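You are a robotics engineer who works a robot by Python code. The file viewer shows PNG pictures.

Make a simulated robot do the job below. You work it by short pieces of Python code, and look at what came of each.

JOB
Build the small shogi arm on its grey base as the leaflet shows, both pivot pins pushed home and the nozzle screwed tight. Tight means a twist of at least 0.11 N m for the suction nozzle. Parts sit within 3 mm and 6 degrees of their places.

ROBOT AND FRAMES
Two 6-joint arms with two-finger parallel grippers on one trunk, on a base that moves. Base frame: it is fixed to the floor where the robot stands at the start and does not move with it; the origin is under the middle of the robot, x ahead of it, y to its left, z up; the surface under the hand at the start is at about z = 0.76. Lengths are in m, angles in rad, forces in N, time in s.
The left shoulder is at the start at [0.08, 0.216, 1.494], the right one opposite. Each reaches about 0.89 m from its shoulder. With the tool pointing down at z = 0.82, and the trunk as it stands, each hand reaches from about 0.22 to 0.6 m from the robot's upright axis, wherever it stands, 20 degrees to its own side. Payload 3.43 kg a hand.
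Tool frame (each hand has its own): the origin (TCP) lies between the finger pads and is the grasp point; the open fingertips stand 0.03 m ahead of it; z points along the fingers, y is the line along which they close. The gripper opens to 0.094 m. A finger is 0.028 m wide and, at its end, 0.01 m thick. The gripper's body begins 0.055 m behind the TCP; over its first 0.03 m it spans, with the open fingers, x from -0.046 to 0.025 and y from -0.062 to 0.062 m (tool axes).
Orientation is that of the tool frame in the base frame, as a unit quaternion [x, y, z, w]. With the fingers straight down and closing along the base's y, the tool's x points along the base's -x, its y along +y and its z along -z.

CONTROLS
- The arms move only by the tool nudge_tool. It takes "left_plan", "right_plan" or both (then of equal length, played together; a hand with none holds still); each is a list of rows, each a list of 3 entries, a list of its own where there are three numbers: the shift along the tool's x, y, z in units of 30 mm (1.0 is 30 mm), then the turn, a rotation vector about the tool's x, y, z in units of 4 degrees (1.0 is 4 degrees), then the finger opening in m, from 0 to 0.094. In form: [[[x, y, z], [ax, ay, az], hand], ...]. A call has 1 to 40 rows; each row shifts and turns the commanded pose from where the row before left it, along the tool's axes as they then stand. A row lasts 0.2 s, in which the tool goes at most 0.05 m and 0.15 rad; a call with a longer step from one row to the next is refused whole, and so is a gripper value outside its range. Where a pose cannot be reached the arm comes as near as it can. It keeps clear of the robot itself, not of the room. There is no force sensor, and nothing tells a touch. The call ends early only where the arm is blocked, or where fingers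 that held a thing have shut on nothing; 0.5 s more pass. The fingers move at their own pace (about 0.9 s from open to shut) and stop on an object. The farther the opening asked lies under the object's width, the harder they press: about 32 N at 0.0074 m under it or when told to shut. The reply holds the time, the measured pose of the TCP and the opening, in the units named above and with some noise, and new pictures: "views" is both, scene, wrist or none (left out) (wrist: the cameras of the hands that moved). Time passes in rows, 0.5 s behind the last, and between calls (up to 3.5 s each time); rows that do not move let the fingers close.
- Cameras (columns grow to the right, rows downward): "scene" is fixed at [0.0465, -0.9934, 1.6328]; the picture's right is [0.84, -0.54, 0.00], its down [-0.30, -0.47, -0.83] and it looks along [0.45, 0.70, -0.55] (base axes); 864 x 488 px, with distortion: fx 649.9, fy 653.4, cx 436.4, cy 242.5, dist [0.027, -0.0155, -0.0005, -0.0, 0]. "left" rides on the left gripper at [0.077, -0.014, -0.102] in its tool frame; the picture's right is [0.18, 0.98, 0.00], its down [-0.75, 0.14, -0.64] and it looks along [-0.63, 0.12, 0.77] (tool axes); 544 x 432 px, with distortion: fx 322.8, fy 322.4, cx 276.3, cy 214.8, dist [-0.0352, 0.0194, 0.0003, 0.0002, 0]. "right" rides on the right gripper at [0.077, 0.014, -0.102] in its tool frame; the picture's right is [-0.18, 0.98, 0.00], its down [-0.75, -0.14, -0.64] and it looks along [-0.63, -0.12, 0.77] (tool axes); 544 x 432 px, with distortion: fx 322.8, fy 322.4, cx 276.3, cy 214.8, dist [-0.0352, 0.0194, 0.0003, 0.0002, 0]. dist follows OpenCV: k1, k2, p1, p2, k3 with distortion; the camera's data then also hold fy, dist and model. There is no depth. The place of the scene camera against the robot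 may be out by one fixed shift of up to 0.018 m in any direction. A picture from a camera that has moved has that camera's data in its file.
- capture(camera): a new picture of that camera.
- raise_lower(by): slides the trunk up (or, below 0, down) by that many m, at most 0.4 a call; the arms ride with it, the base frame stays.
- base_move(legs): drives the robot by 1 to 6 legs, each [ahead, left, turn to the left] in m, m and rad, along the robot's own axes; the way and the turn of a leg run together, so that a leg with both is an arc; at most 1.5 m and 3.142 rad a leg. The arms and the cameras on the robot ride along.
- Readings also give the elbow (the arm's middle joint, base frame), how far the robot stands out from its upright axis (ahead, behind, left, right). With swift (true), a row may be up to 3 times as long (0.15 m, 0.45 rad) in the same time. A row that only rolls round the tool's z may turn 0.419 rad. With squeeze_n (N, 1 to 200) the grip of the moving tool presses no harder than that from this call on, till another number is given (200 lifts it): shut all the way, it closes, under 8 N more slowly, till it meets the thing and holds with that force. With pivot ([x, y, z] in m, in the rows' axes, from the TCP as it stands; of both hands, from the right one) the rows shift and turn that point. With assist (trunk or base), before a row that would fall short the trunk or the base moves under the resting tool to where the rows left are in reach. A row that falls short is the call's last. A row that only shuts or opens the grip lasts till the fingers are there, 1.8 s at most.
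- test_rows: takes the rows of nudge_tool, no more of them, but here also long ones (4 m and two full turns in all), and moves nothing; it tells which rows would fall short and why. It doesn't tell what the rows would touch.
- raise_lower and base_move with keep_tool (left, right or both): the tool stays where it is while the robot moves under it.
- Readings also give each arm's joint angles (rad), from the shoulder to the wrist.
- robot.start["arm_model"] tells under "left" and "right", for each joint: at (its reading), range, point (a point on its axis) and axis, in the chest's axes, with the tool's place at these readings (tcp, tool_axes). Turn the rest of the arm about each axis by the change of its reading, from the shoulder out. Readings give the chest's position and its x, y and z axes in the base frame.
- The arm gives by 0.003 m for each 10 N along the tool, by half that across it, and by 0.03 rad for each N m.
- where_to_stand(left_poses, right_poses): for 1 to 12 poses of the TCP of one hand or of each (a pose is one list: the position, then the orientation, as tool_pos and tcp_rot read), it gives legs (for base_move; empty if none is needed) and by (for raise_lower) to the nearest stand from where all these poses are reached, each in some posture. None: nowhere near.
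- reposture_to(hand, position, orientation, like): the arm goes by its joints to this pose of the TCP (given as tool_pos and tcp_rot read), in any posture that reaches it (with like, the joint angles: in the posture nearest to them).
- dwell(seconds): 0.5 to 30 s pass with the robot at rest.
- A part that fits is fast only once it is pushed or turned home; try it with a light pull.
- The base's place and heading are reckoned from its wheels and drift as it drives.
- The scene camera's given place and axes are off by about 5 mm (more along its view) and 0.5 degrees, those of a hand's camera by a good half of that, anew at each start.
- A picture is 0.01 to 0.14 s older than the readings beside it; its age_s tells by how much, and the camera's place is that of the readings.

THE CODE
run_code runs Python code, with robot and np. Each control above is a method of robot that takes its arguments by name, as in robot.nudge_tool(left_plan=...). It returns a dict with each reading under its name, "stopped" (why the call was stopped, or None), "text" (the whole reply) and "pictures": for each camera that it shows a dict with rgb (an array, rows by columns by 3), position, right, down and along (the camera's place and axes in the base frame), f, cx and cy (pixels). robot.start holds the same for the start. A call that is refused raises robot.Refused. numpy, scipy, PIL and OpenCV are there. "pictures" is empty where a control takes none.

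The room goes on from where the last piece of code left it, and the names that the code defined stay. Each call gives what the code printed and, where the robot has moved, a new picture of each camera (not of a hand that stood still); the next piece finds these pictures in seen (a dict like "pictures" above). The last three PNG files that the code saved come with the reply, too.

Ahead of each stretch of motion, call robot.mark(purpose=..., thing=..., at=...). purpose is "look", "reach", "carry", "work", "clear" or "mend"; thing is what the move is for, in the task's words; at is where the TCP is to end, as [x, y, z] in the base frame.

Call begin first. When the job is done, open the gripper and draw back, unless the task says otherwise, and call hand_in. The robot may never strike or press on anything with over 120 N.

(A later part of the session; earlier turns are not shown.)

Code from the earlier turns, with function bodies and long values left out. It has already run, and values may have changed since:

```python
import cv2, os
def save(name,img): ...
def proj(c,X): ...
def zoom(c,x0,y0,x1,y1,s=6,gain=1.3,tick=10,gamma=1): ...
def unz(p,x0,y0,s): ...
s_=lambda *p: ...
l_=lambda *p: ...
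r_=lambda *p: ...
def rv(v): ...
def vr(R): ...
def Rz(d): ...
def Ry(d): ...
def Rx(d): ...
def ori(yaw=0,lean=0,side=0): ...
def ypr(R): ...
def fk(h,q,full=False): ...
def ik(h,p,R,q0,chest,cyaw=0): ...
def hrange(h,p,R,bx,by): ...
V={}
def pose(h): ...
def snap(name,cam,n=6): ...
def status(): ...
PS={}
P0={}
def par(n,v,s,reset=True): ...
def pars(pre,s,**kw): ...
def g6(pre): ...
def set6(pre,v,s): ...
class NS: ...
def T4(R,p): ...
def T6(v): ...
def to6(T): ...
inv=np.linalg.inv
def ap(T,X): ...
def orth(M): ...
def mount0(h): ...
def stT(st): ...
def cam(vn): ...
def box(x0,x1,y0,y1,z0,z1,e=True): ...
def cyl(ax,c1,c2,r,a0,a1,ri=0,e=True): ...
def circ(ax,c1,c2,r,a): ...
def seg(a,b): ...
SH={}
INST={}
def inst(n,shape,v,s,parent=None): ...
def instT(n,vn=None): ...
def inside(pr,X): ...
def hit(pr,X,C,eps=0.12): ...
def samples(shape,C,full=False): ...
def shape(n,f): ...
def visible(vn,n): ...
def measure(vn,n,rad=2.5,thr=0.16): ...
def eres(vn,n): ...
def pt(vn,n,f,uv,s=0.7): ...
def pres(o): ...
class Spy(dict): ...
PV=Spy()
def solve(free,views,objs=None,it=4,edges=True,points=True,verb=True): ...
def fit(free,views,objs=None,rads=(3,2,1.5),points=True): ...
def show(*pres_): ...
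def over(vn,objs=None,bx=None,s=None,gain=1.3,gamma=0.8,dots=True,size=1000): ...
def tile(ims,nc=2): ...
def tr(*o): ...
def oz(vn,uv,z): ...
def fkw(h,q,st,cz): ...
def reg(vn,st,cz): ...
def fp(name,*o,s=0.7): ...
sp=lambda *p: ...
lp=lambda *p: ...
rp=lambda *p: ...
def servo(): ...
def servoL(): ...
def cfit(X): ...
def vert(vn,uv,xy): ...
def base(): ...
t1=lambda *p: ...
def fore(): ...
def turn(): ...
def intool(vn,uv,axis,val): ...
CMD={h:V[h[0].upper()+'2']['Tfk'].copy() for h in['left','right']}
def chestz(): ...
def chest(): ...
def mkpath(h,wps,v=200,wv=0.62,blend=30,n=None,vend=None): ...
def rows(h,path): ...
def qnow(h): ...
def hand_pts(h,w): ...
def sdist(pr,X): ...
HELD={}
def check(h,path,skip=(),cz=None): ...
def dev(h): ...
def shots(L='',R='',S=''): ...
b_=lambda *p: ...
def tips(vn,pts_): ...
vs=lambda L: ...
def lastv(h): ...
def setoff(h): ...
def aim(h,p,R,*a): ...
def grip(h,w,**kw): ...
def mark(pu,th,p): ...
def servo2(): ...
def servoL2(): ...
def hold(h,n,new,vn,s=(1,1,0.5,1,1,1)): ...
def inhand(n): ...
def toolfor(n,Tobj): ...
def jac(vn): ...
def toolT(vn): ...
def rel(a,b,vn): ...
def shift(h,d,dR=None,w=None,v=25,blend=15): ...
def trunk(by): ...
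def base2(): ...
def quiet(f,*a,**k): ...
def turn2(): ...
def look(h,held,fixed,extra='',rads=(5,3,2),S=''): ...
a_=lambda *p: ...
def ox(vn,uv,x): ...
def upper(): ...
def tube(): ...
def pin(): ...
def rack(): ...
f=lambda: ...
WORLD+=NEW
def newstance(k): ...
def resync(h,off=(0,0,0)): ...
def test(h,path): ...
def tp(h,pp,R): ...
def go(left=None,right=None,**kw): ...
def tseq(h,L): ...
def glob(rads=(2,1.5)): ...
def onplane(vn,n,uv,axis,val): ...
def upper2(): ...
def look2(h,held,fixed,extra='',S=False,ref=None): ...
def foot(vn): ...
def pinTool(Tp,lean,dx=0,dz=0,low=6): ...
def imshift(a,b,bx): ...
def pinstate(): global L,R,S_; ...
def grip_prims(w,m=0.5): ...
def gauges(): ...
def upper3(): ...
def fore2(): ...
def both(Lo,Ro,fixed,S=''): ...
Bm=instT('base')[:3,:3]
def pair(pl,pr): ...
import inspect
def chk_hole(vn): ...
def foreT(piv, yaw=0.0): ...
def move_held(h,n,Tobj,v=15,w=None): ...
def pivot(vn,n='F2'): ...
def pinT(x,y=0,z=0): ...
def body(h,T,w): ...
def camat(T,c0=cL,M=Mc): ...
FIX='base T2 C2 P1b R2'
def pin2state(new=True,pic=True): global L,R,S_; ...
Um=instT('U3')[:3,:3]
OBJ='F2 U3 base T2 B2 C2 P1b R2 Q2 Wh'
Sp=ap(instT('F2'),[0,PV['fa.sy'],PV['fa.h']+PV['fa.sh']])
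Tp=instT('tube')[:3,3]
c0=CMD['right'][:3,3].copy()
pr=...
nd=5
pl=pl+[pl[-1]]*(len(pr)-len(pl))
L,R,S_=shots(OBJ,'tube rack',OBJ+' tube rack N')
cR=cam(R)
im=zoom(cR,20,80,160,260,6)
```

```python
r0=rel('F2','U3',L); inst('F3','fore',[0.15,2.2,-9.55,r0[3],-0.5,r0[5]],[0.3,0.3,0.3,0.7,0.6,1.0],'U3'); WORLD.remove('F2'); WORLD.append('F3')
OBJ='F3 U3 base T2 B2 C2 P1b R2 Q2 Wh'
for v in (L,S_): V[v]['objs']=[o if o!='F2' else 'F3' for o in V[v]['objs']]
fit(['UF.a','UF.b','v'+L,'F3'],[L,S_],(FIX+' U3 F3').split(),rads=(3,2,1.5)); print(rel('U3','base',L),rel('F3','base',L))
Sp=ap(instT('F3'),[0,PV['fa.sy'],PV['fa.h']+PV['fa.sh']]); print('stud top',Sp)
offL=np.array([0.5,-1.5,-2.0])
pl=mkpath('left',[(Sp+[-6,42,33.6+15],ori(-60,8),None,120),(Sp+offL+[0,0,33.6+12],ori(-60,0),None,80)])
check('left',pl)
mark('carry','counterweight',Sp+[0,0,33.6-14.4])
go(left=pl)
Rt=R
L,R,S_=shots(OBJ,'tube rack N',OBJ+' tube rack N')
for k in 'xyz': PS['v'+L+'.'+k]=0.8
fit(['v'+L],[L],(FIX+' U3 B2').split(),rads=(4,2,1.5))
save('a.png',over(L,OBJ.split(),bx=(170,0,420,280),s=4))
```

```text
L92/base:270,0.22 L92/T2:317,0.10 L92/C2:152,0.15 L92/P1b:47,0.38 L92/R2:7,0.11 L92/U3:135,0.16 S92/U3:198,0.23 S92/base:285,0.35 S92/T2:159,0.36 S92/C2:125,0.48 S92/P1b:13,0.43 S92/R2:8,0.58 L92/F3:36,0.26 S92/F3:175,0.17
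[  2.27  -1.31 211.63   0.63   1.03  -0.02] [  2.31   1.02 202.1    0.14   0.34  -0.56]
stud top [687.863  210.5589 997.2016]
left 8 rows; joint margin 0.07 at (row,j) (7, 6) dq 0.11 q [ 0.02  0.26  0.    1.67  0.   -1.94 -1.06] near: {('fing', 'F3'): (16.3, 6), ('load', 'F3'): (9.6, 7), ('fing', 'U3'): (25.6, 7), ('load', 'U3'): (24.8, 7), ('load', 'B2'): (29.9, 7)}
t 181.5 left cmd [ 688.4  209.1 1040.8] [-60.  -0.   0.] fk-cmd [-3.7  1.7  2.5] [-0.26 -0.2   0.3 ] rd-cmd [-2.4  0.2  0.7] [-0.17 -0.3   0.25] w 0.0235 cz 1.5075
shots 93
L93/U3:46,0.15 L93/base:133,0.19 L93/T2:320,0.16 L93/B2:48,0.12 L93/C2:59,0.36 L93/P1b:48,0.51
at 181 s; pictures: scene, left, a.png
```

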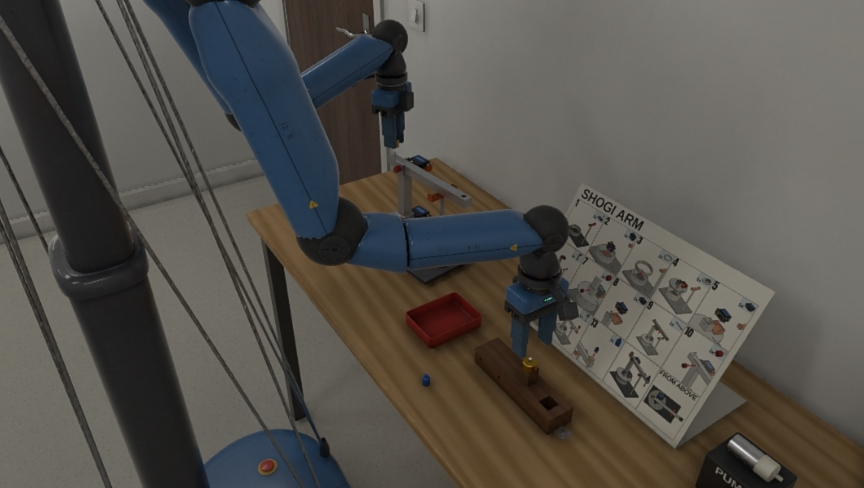

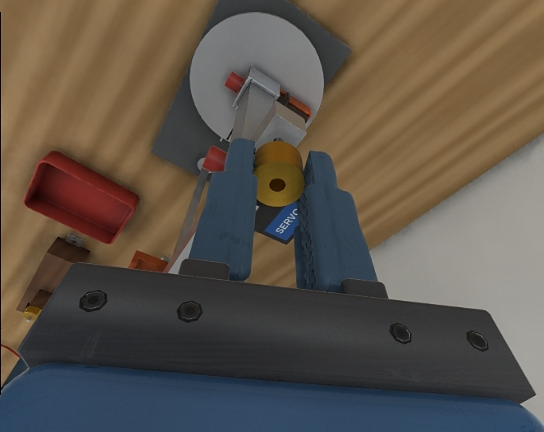

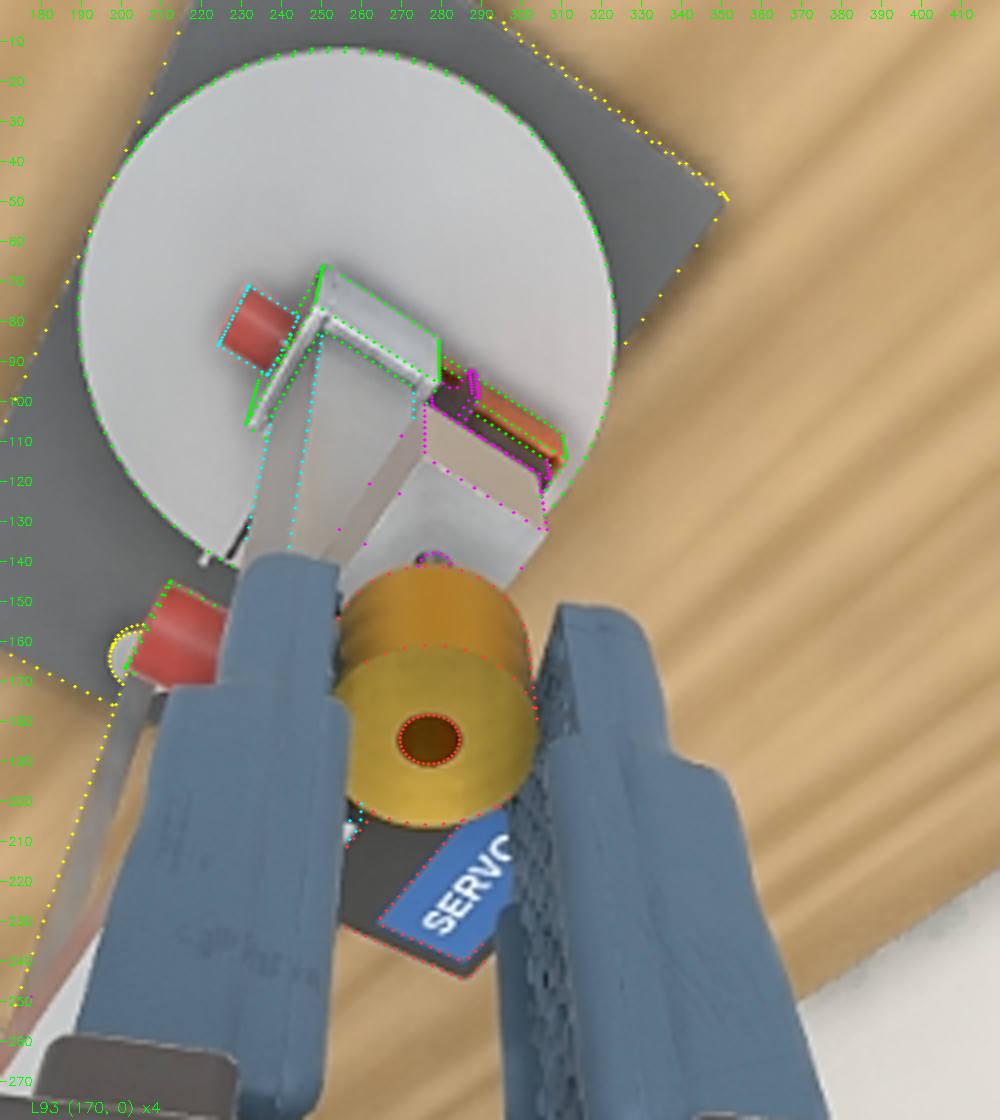

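```python
fit(['UF.a','UF.b','v'+L,'F3','Wh'],[L,'L92',S_],(FIX+' U3 F3 B2 Wh Q2').split(),rads=(2,1.5))
def wrel(vn): 
    r=rel('Wh','F3',vn).copy(); r[1]-=PV['fa.sy']; r[2]-=PV['fa.h']; return r.round(2)
print(wrel(L), to6(inhand('Wh')).round(2), (toolT(L)-CMD['left'])[:3,3].round(1)); print(rel('U3','base',L),rel('F3','base',L))
save('a.png',tile([over(L,['F3','Wh'],bx=(250,100,320,160),s=12),zoom(cam(L),250,100,320,160,12)],1))
# stud in right views
for v in ('R83','R79'):
    V[v]['objs']=[o if o!='F2' else 'Fo' for o in V[v]['objs']]
inst('Fo','fore',[0.8,2.26,202.03,0,0,-0.46],[0.2,0.5,0.5,0.3,0.2,0.2],'base')
fit(['Fo'],['R83','R79'],['Fo']); show('Fo')
def studov(vn,n,bx,s):
    c=cam(vn); a=np.linspace(0,2*np.pi,12,endpoint=False); E=np.concatenate([np.c_[PV['fa.sr']*np.cos(a),PV['fa.sy']+PV['fa.sr']*np.sin(a),np.full(12,z)] for z in (PV['fa.h'],PV['fa.h']+PV['fa.sh'])])
    im=zoom(c,*bx,s)
    for u,v in proj(c,ap(instT(n,vn),E)): cv2.circle(im,(int((u-bx[0]+.5)*s),int((v-bx[1]+.5)*s)),2,(255,0,255),-1)
    return im
save('b.png',tile([studov('R83','Fo',(340,230,390,280),12),studov('R79','Fo',(445,225,495,275),12)],2))
```

```text
L92/base:270,0.23 L92/T2:317,0.10 L92/C2:152,0.15 L92/P1b:47,0.39 L92/R2:7,0.12 L92/U3:134,0.17 L92/Q2:48,0.30 L92/F3:36,0.25 L93/U3:46,0.14 L93/base:133,0.18 L93/T2:320,0.17 L93/B2:48,0.17 L93/C2:60,0.39 L93/P1b:48,0.48 L93/F3:50,0.20 L93/Q2:27,0.48 L93/Wh:79,0.38 L92/Wh:79,0.36 S93/F3:182,0.16 S93/U3:199,0.18 S93/base:285,0.33 S93/T2:163,0.36 S93/B2:145,0.39 S93/C2:128,0.44 S93/P1b:13,0.86 S93/R2:7,0.52 S93/Q2:47,0.29 S93/Wh:24,0.17
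[-1.81  1.45 26.54 -0.29 -0.27 -7.75] [   1.03    0.     33.31 -179.92   -0.12 -120.41] [-2.1  1.8  1.9]
[  2.26  -1.37 211.63   0.66   1.03  -0.02] [  2.27   0.92 202.09   0.11   0.27  -0.55]
R83/Fo:84,0.20 R79/Fo:45,0.30
Fo x=0.80(0.17) y=2.50(0.13) z=202.03(0.14) a=0.01(0.08) b=-0.01(0.19) c=-0.39(0.14)
at 181 s; pictures: a.png, b.png
```

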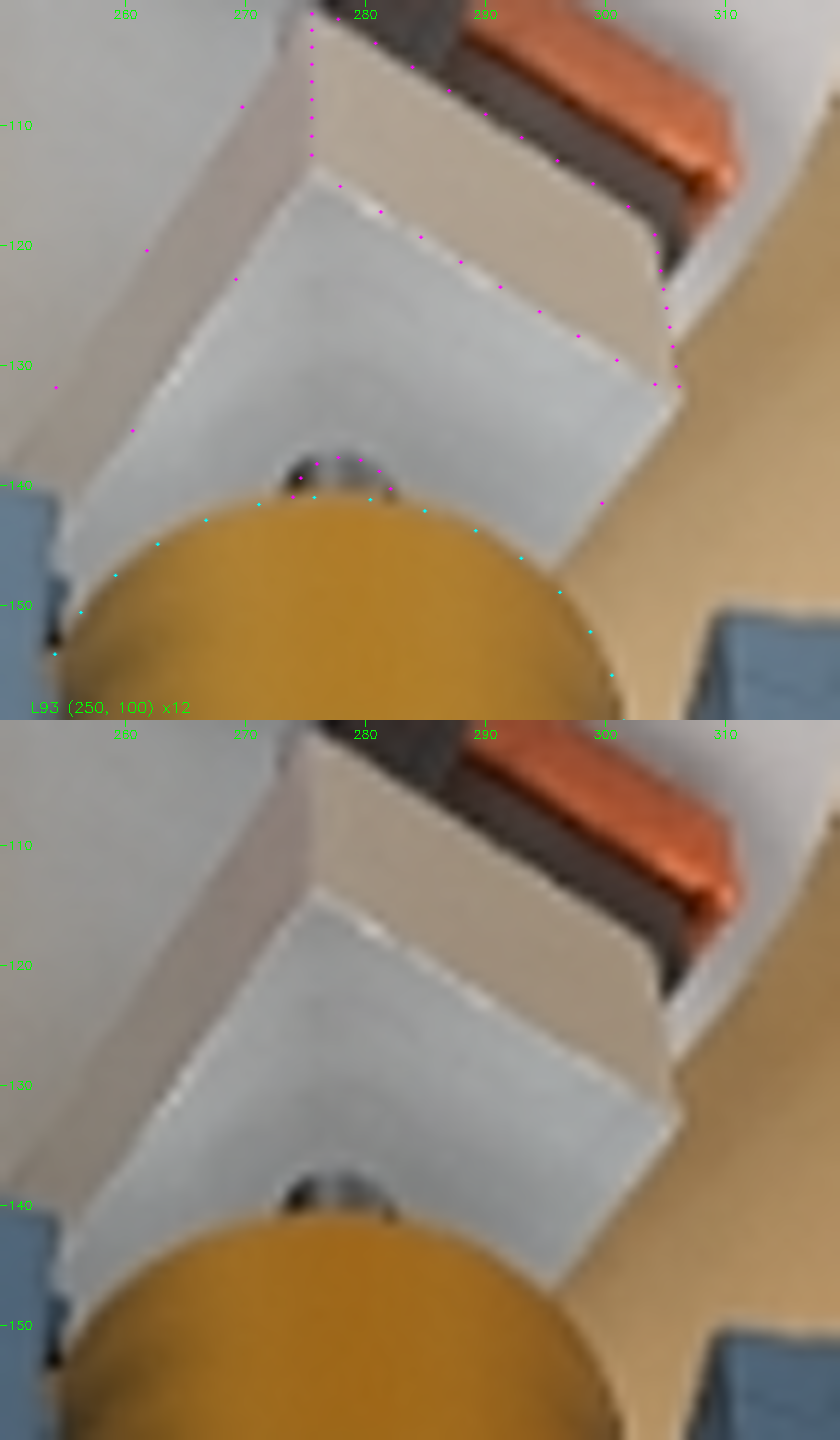

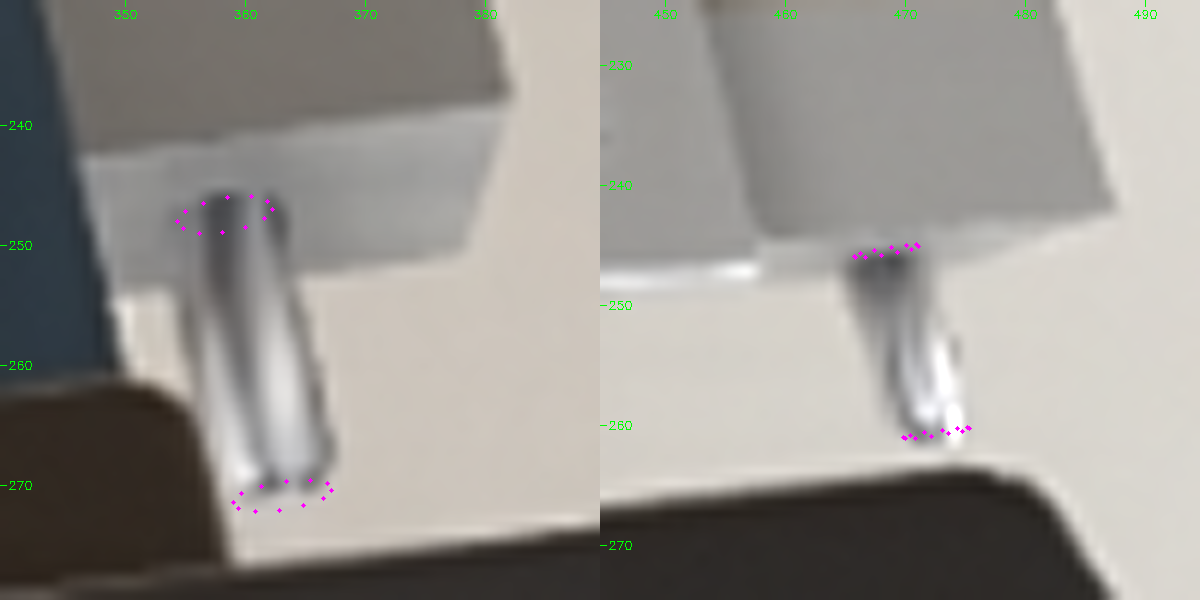

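```python
PV['fa.sr']=P0['fa.sr']=2.85; PS['fa.sr']=0.1
Fm=instT('F3')[:3,:3]
def wstate(pic=True):
    global L,R,S_
    L,R,S_=shots(OBJ,'tube rack N',OBJ+' tube rack N')
    for k in 'xyz': PS['v'+L+'.'+k]=0.8
    quiet(fit,['v'+L],[L],FIX.split(),rads=(4,2,1.5))
    quiet(fit,['UF.a','UF.b','v'+L,'F3'],[L,S_],(FIX+' U3 F3 B2 Q2').split(),rads=(3,2,1.5))
    print('weight',wrel(L),'true-cmd',(toolT(L)-CMD['left'])[:3,3].round(1),'in hand px',imshift('L93',L,(262,150,296,200))); print('U3',rel('U3','base',L),'F3',rel('F3','base',L))
    if pic: save('a.png',tile([over(L,['F3','Wh'],bx=(230,100,330,220),s=6),over(S_,['F3','Wh','U3'],bx=(372,124,422,184),s=12,gain=2)],2))
r=wrel(L)
go(left=shift('left',Fm@np.array([-r[0],-0.2-r[1],16.5-r[2]]),v=25))
wstate()
```

```text
t 182.4 left cmd [ 690.3  207.7 1030.8] [-60.  -0.   0.] fk-cmd [-3.1  1.4  2.3] [-0.26 -0.2   0.3 ] rd-cmd [-0.2  1.1  0.6] [-0.17 -0.3   0.25] w 0.0235 cz 1.5075
shots 94
weight [ 0.21 -0.67 16.32 -0.36 -0.46 -7.6 ] true-cmd [-1.6  1.3  1.8] in hand px [-0.    0.02]
U3 [  2.29  -1.47 211.63   0.7    1.04  -0.02] F3 [  2.25   0.77 202.16   0.14   0.43  -0.7 ]
at 182 s; pictures: scene, left, a.png
```

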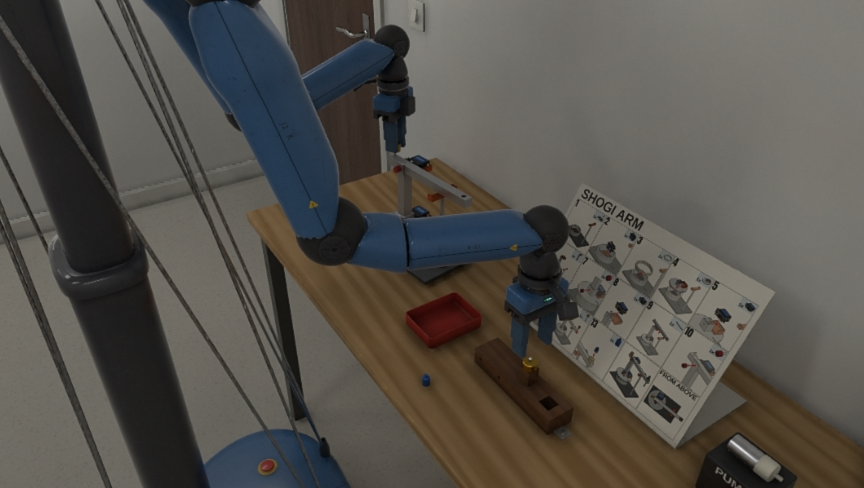

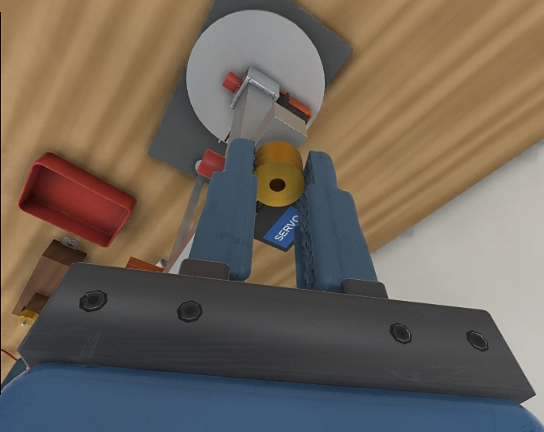

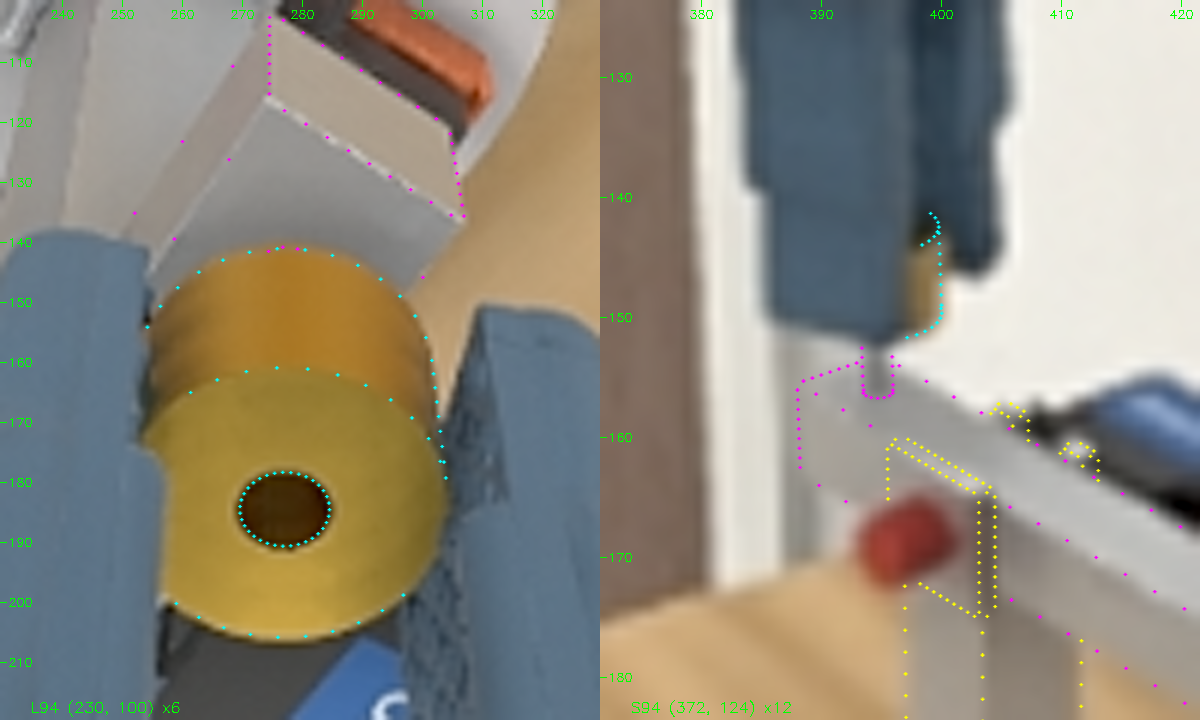

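```python
go(left=shift('left',Fm@np.array([-0.2,0.45,-4.2]),v=12))
wstate()
```

```text
t 183.4 left cmd [ 690.   208.1 1026.6] [-60.  -0.   0.] fk-cmd [-2.2  1.8  2.9] [-0.26 -0.25  0.31] rd-cmd [-1.7  1.3  0.7] [-0.17 -0.3   0.25] w 0.0235 cz 1.5075
shots 95
weight [ 0.06  0.13 11.99 -0.36 -0.63 -7.57] true-cmd [-1.3  1.6  1.7] in hand px [-0.04  0.03]
U3 [  2.54  -1.44 211.63   0.69   1.14  -0.02] F3 [  2.45   0.76 202.23   0.16   0.57  -0.74]
at 183 s; pictures: scene, left, a.png
```

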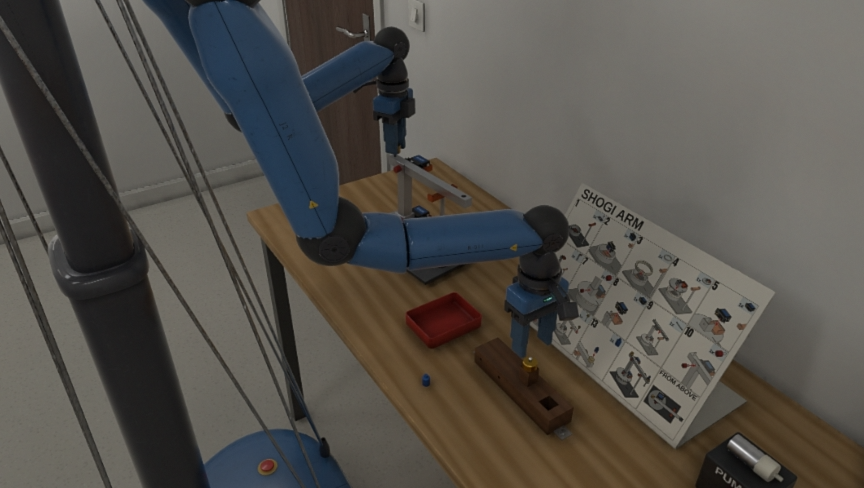

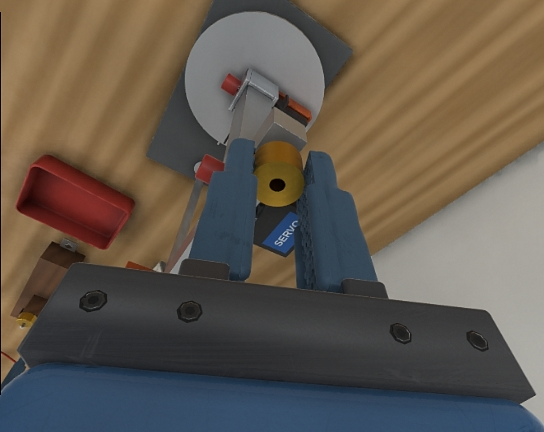

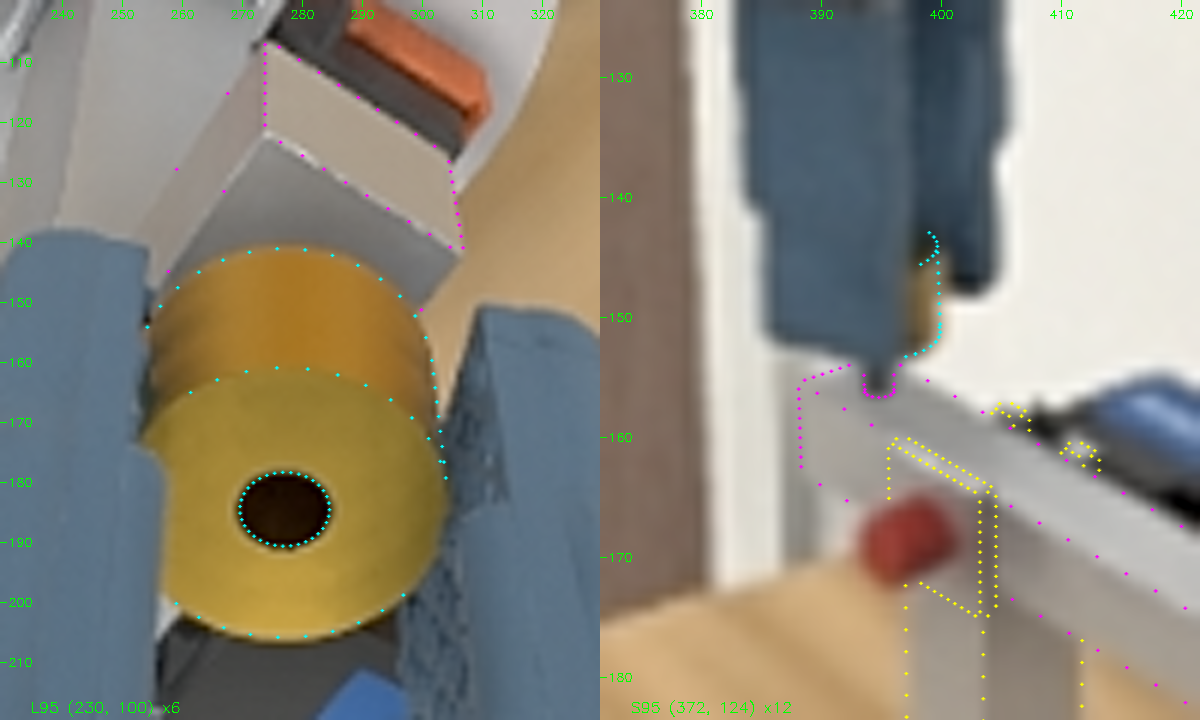

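```python
c0=CMD['left'][:3,3].copy()
go(left=mkpath('left',[(c0+Bm@np.array([-0.2,0,-5]),),(c0+Bm@np.array([-2.8,1.3,-11.3]),)],v=16,blend=15))
wstate()
quiet(fit,['Q2'],[L,S_],['Q2'],rads=(3,2,1.5)); show('Q2')
```

```text
t 184.7 left cmd [ 687.1  209.  1015.3] [-60.  -0.   0.] fk-cmd [-2.2  2.2  2.5] [-0.27 -0.2   0.26] rd-cmd [-0.5  1.3  0.1] [-0.27 -0.24  0.25] w 0.0235 cz 1.5075
shots 96
weight [-0.22  0.36  1.23 -0.37  0.07 -8.05] true-cmd [-0.7  1.9  2.2] in hand px [0.02 0.31]
U3 [  1.23  -0.09 211.66   0.13   0.6   -0.02] F3 [  1.28   1.98 202.16   0.14  -0.12  -0.28]
Q2 x=-15.34(0.12) y=-0.20(0.37) z=-0.48(0.36) a=-0.00(0.01) b=-5.44(1.19) c=1.37(1.04)
at 185 s; pictures: scene, left, a.png
```

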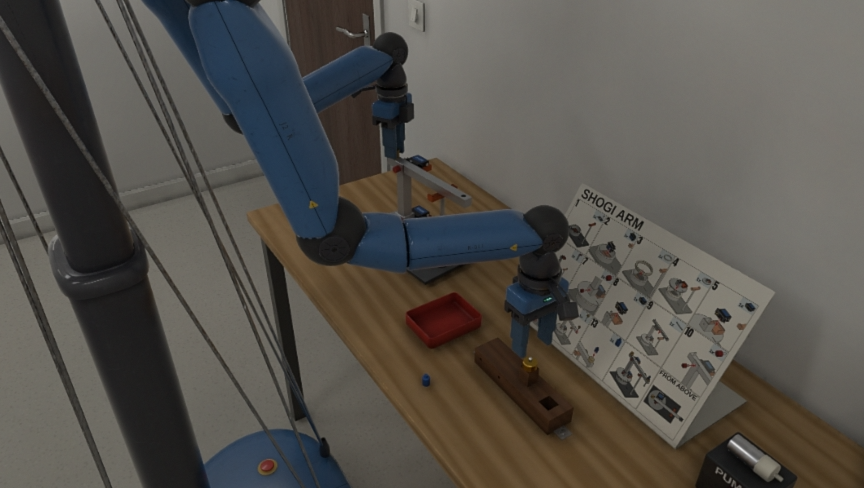

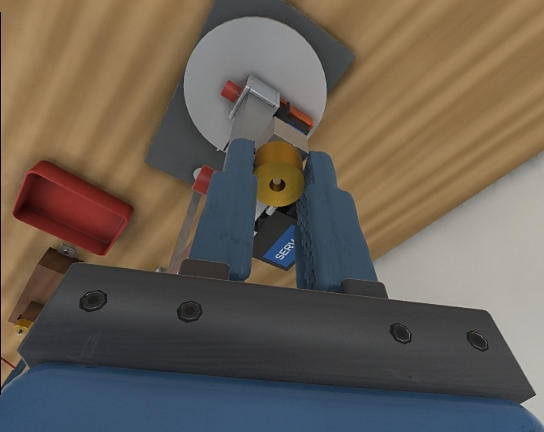

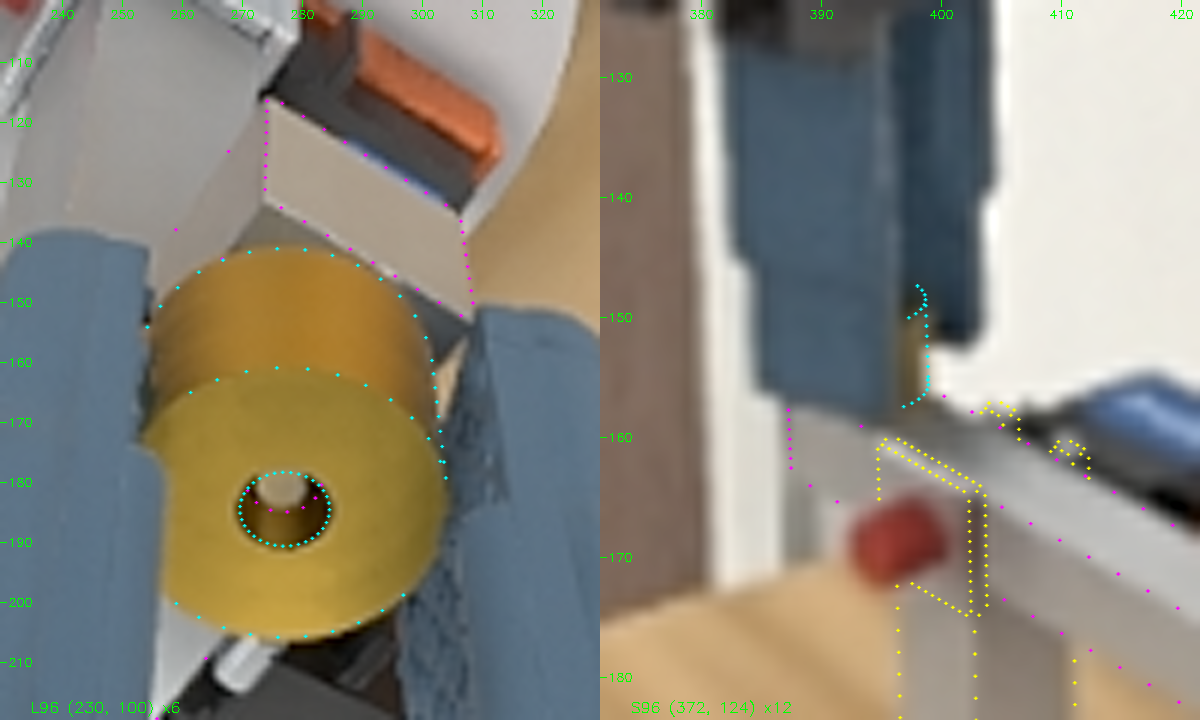

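```python
go(left=shift('left',Bm@np.array([-1.2,0,-1.2]),v=8,blend=10))
wstate(False)
Tw=inv(instT('F3'))@instT('Wh',L)
mark('clear','counterweight',CMD['left'][:3,3]+[0,0,28])
go(left=[(CMD['left'].copy(),0.034)])
HELD.pop('left'); inst('W2','wt',[0,PV['fa.sy'],PV['fa.h'],0,0,0],[0.5,0.5,1.5,0.5,0.5,0.01],'F3'); WORLD.append('W2')
OBJ='F3 U3 base T2 B2 C2 P1b R2 Q2 W2'
L,R,S_=shots(OBJ,'tube rack N',OBJ+' tube rack N')
for k in 'xyz': PS['v'+L+'.'+k]=0.8
quiet(fit,['v'+L],[L],FIX.split(),rads=(4,2,1.5))
quiet(fit,['UF.a','UF.b','v'+L,'F3','W2','Q2'],[L,S_],OBJ.split(),rads=(3,2,1.5)); show('W2','Q2'); print('U3',rel('U3','base',L),'F3',rel('F3','base',L))
save('a.png',over(L,OBJ.split(),bx=(170,50,360,280),s=4))
```

```text
t 185.3 left cmd [ 685.9  208.8 1014.1] [-60.  -0.   0.] fk-cmd [-2.4  1.9  3.2] [-0.27 -0.2   0.32] rd-cmd [1.2 3.2 3.4] [-0.21 -0.14  0.25] w 0.0235 cz 1.5075
shots 97
weight [-0.49  0.22  0.71 -0.33  0.26 -8.29] true-cmd [-0.6  1.9  2.9] in hand px [-0.02  0.28]
U3 [  0.52  -0.06 211.66   0.12   0.3   -0.02] F3 [  0.59   2.03 202.15   0.13  -0.31  -0.01]
t 186.1 left cmd [ 685.9  208.8 1014.1] [-60.  -0.   0.] fk-cmd [-2.2  1.9  1.9] [-0.27 -0.2   0.32] rd-cmd [0.3 1.1 0.4] [-0.31 -0.08  0.25] w 0.0343 cz 1.5075
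shots 98
W2 x=-0.27(0.23) y=33.74(0.27) z=20.01(0.48) a=-0.11(0.41) b=0.14(0.43) c=-0.00(0.01)
Q2 x=-14.32(0.77) y=-0.17(0.47) z=-0.56(0.44) a=-0.00(0.01) b=-2.80(3.60) c=0.32(1.89)
U3 [ -0.38  -0.01 211.66   0.1   -0.07  -0.02] F3 [ -0.24   2.07 202.23   0.14  -0.51   0.22]
at 186 s; pictures: scene, left, a.png
```

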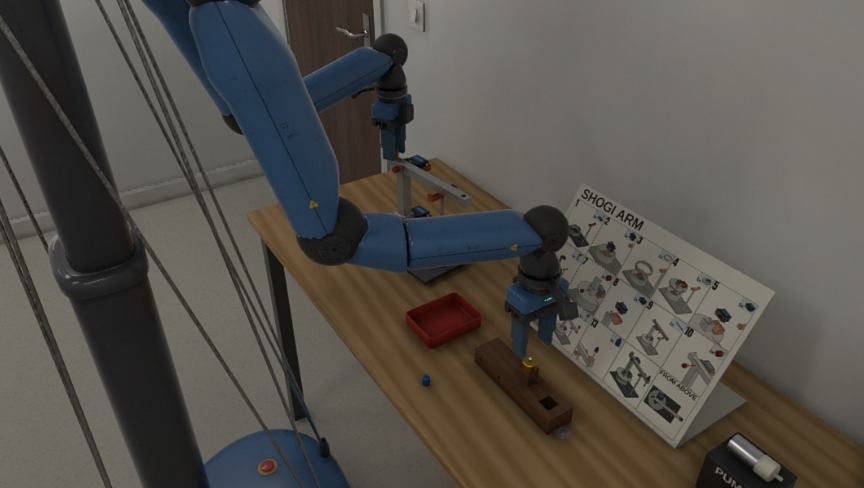

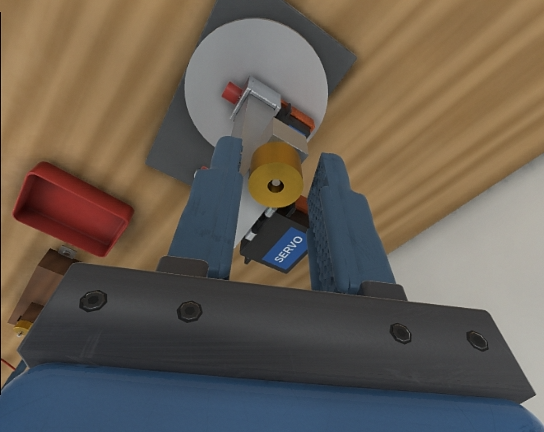

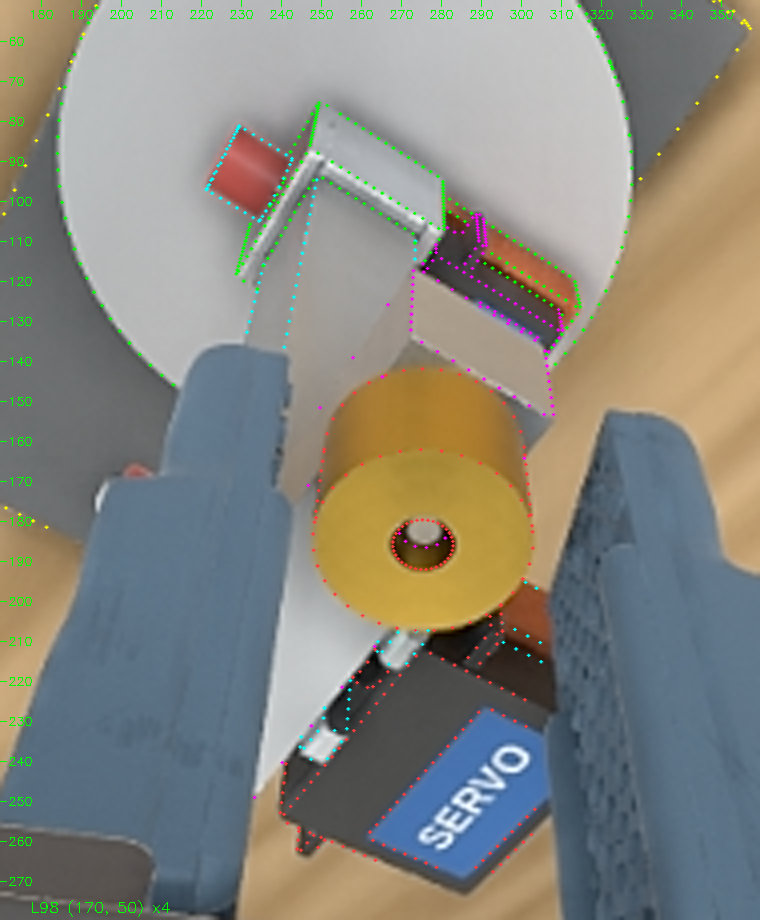

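```python
print({k:(round(PV[k],2),PS[k]) for k in PV if k.startswith('tb.') or k.startswith('tube.')}, INST['tube'], INST['rack'], INST['N'])
pars('t2',1.0,R=13.0,h=12.0,sr=2.9,sh=19.8); par('t2.r',3.2,1.5); par('t2.L',62,10); par('t2.cr',4.0,1.0); par('t2.cl',5,3)
def tube2():
    s=NS('t2'); a=np.radians(np.arange(13)*30); P=np.c_[s.R*np.cos(a),s.R*np.sin(a)]
    out=[cyl('z',0,0,s.R*0.955,0.1,s.h-0.1,0,False),cyl('z',0,0,s.sr,s.h,s.sh),cyl('z',0,0,s.r,-s.L+s.cl,0),cyl('z',0,0,s.cr,-s.L,-s.L+s.cl)]
    for i in range(12):
        out+=[seg((*P[i],s.h),(*P[i+1],s.h)),seg((*P[i],0),(*P[i+1],0))]
    return out
shape('tube2',tube2)
t0=rel('tube','rack',R); print(t0)
inst('Tb','tube2',[t0[0],t0[1],t0[2],0,0,0],[3,3,1,1,1,15],'rack')
for v in (R,Rt): V[v]['objs']=['Tb','rack','N']
V[S_]['objs']=[o if o!='tube' else 'Tb' for o in V[S_]['objs']]
fit(['v'+R],[R],['rack','N'],rads=(4,2,1.5)); show('v'+R)
fit(['Tb','t2.R','t2.sh','t2.sr'],[R,S_],['Tb'],rads=(4,2,1.5)); show('Tb','t2')
save('a.png',over(R,['Tb','rack'],bx=(235,80,325,170),s=10)); print(to6(instT('Tb')).round(1),(toolT(R)-CMD['right'])[:3,3].round(1))
```

```text
{'tb.R': (np.float64(12.83), 1.5), 'tb.h': (np.float64(12.06), 1.5), 'tb.sr': (np.float64(2.77), 1.5), 'tb.sh': (np.float64(19.8), 1.5), 'tb.r': (np.float64(4.0), 1.5), 'tb.L': (np.float64(60.0), 15.0), 'tube.x': (np.float64(630.87), 20.0), 'tube.y': (np.float64(-363.98), 20.0), 'tube.z': (np.float64(68.83), 20.0), 'tube.a': (0.0, 0.0), 'tube.b': (0.0, 0.0), 'tube.c': (0.0, 0.0)} ('tube', 'table') ('rack', 'table') ('noz', 'table')
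[  2.6  -15.02  68.83  -0.     0.    -0.97]
R98/rack:149,0.17 R98/N:72,0.12
vR98 x=0.50(0.14) y=-0.42(0.22) z=-0.30(0.30) a=-0.02(0.07) b=-0.03(0.06) c=-0.03(0.05)
R98/Tb:83,0.15 S98/Tb:86,0.24
Tb x=2.60(0.17) y=-14.91(0.32) z=68.28(0.56) a=-0.28(0.74) b=-0.18(0.67) c=-1.50(3.06)
t2 R=12.94(0.10) h=12.00(0.00) sr=2.69(0.12) sh=19.67(0.46) r=3.20(0.00) L=62.00(0.00) cr=4.00(0.00) cl=5.00(0.00)
[ 630.9 -363.9  829.8   -0.3   -0.2   -0.5] [-1.2  1.2 -0.4]
at 186 s; pictures: a.png
```

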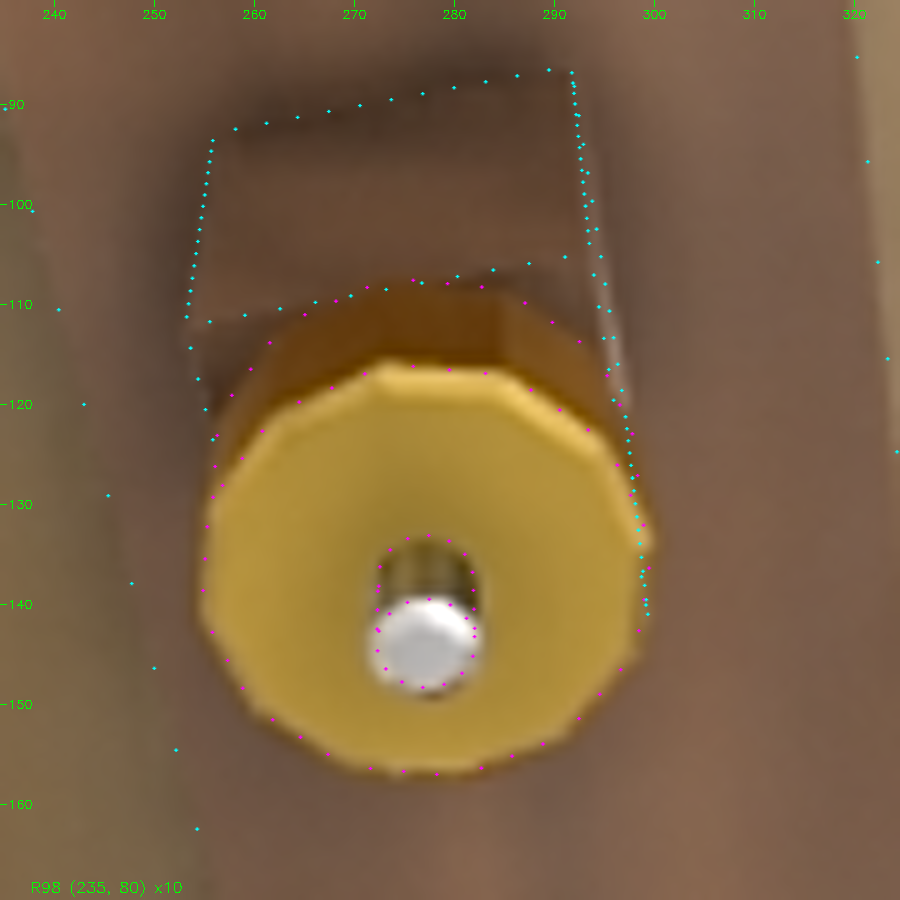

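```python
WORLD.remove('tube'); WORLD.append('Tb'); setoff('right'); Tp=instT('Tb')[:3,3]
pr=mkpath('right',[aim('right',Tp+[0,0,27.8],ori(91),0.038,75)],blend=20)
check('right',pr)
mark('reach','suction tube',pr)
go(right=pr)
L,R,S_=shots(OBJ,'Tb rack N',OBJ+' Tb rack N')
for k in 'xyz': PS['v'+R+'.'+k]=0.8
fit(['v'+R],[R],['rack','N','Tb'],rads=(4,2,1.5)); print(to6(inv(toolT(R))@instT('Tb')).round(2),(toolT(R)-CMD['right'])[:3,3].round(1))
save('a.png',over(R,['Tb','rack'],bx=(215,110,345,230),s=7))
```

```text
right 5 rows; joint margin 0.47 at (row,j) (0, 6) dq 0.06 q [ 0.34  0.19  0.    1.19  0.   -1.38 -1.94] near: {('fing', 'Tb'): (5.4, 4), ('fing', 'rack'): (6.0, 4)}
t 187.6 right cmd [ 632.1 -365.   858. ] [91.1  0.2  0. ] fk-cmd [-3.8  0.3  0.8] [-0.29 -0.08 -0.18] rd-cmd [-0.7  0.9  0.1] [-0.33 -0.05 -0.09] w 0.0394 cz 1.5075
shots 99
R99/Tb:83,0.26 R99/rack:124,0.24 R99/N:66,0.12
[  -0.54   -1.34   28.82 -179.77   -0.16   88.56] [-2.5  0.7  0.6]
at 188 s; pictures: scene, right, a.png
```

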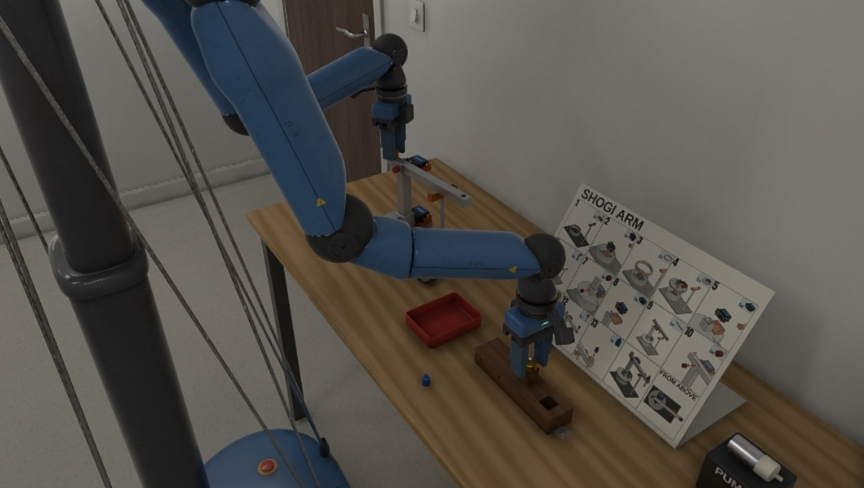

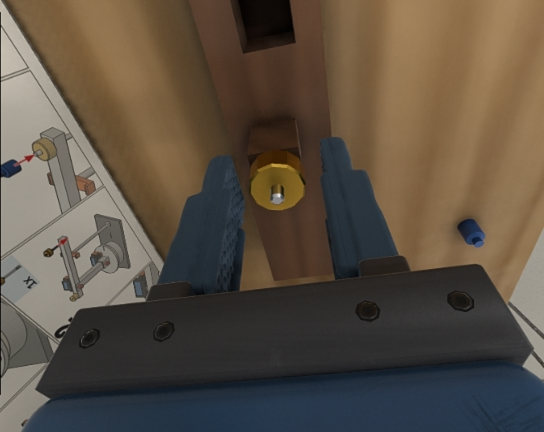

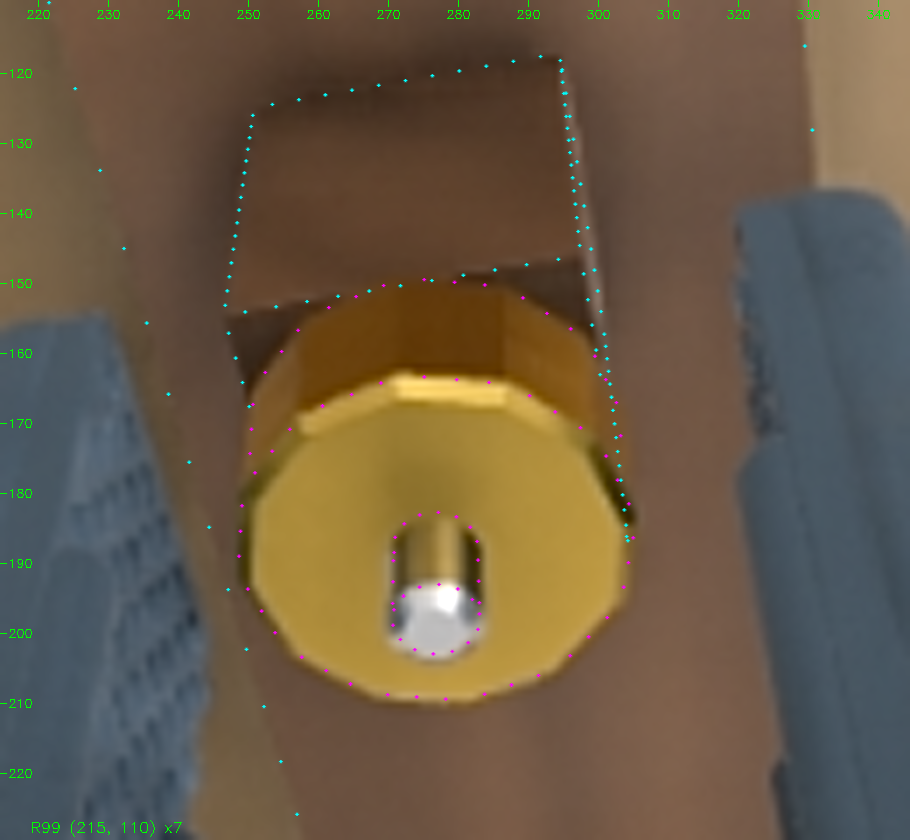

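```python
go(right=shift('right',CMD['right'][:3,:3]@np.array([-0.5,-1.3,1.2]),w=0.033,v=10,blend=10))
go(right=[(CMD['right'].copy(),0.0)],squeeze_n=17)
L,R,S_=shots(OBJ,'Th rack N',OBJ+' rack N')
hold('right','Tb','Th',R,(1,1,0.7,1,1,8))
for k in 'xyz': PS['v'+R+'.'+k]=0.8
fit(['v'+R,'Th'],[R],['rack','N','Th'],rads=(4,2,1.5)); print(to6(inhand('Th')).round(2),rel('Th','rack',R),(toolT(R)-CMD['right'])[:3,3].round(1))
save('a.png',over(R,['Th','rack'],bx=(215,110,345,230),s=7))
```

```text
t 188.9 right cmd [ 633.4 -364.5  856.8] [91.1  0.2  0. ] fk-cmd [-3.7  1.7 -0.6] [-0.32 -0.    0.41] rd-cmd [-0.6  2.3 -1.4] [-0.33 -0.05  0.23] w 0.0323 cz 1.5075
t 189.7 right cmd [ 633.4 -364.5  856.8] [91.1  0.2  0. ] fk-cmd [-3.7  1.7 -1. ] [-0.29  0.1   0.41] rd-cmd [-0.7  2.2 -1.8] [-0.25  0.03  0.23] w 0.0248 cz 1.5075
shots 100
R100/Th:63,0.19 R100/rack:97,0.27 R100/N:58,0.08
[   1.21   -0.06   25.87 -179.66    0.05   88.4 ] [  3.   -14.89  68.38  -0.06  -0.13  -1.12] [-2.1  1.9 -1.1]
at 190 s; pictures: scene, right, a.png
```

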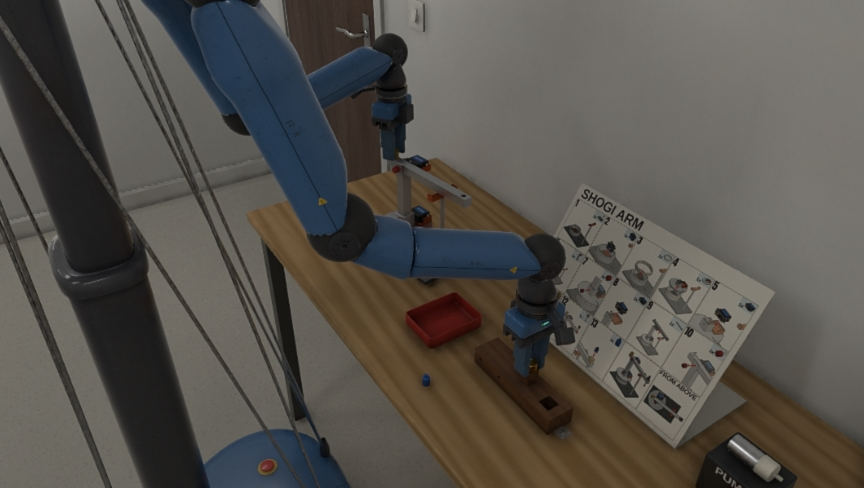

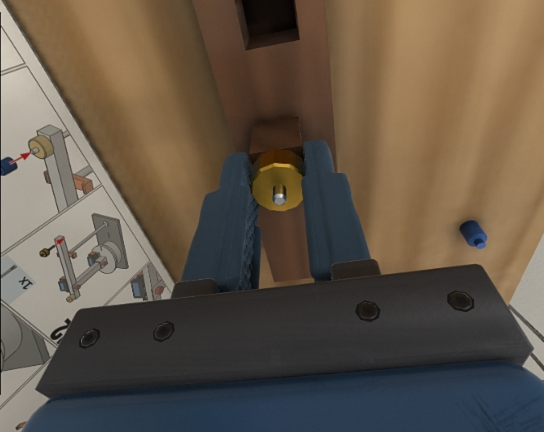

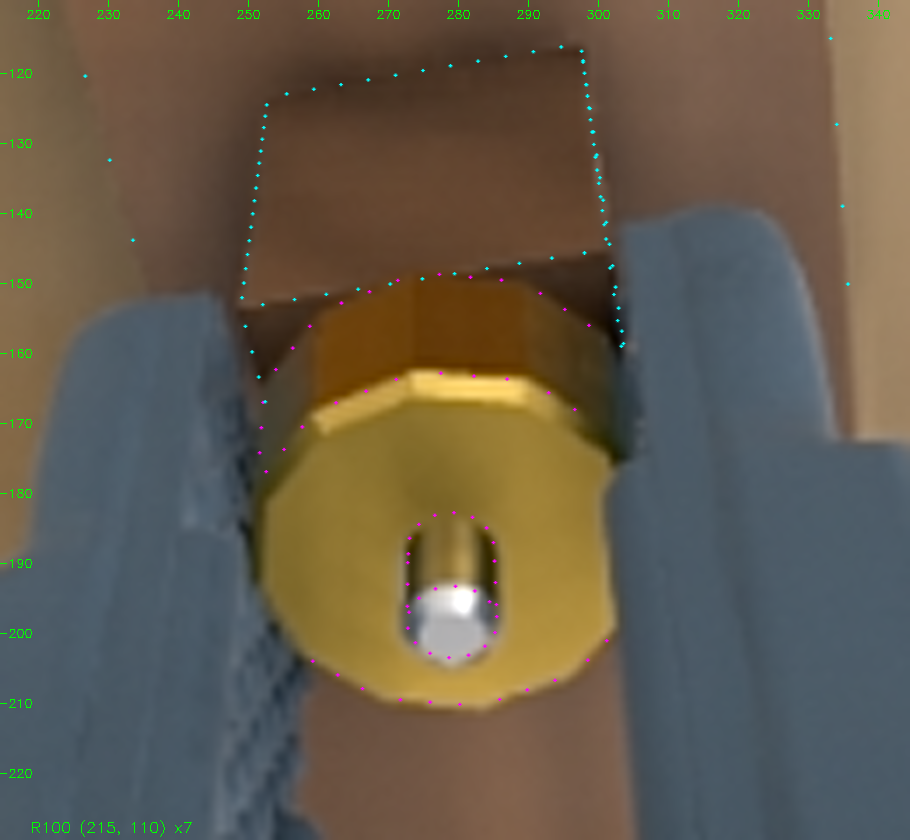

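```python
c0=CMD['right'][:3,3].copy()
pr=mkpath('right',[(c0+[-0.3,0,8],None,None,30),(c0+[-0.6,0,78],None,None,75)],blend=15)
pl=mkpath('left',[(CMD['left'][:3,3]+[0,0,27],None,0.04,40)],blend=15,n=len(pr))
check('left',pl)
Hp=ap(instT('F3'),[0,PV['fa.hy'],PV['fa.h']]); print(Hp)
mark('carry','suction tube',Hp+[0,0,26])
go(left=pl,right=pr)
L,R,S_=shots(OBJ,'Th rack N',OBJ+' rack N Th')
save('a.png',tile([over(R,['Th','rack'],bx=(230,60,330,220),s=6),zoom(cam(R),230,60,330,220,6)],2)); save('b.png',tile([over(S_,['Th'],bx=(510,310,560,390),s=12,gain=2),zoom(cam(S_),510,310,560,390,12,gain=2)],2))
```

```text
left 7 rows; joint margin 0.07 at (row,j) (6, 6) dq 0.01 q [ 0.02  0.25  0.    1.68  0.   -1.94 -1.06] near: {('fing', 'U3'): (1.1, 0), ('fing', 'B2'): (10.3, 0), ('fing', 'Q2'): (9.4, 0), ('fing', 'F3'): (3.1, 0), ('fing', 'W2'): (4.9, 0)}
[718.703  -21.9586 982.4205]
t 191.8 left cmd [ 685.9  208.8 1041.1] [-60.  -0.   0.] fk-cmd [-3.   1.1  3.1] [-0.26 -0.08  0.29] rd-cmd [-0.8  1.2  1.6] [-0.21 -0.14  0.25] w 0.0402 cz 1.5075
t 191.8 right cmd [ 632.8 -364.5  934.8] [91.1  0.2  0. ] fk-cmd [-2.8  1.6  0.6] [-0.37 -0.11  0.42] rd-cmd [-1.6  1.1 -1. ] [-0.25  0.03  0.23] w 0.0248 cz 1.5075
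shots 101
at 192 s; pictures: scene, right, left, a.png, b.png
```

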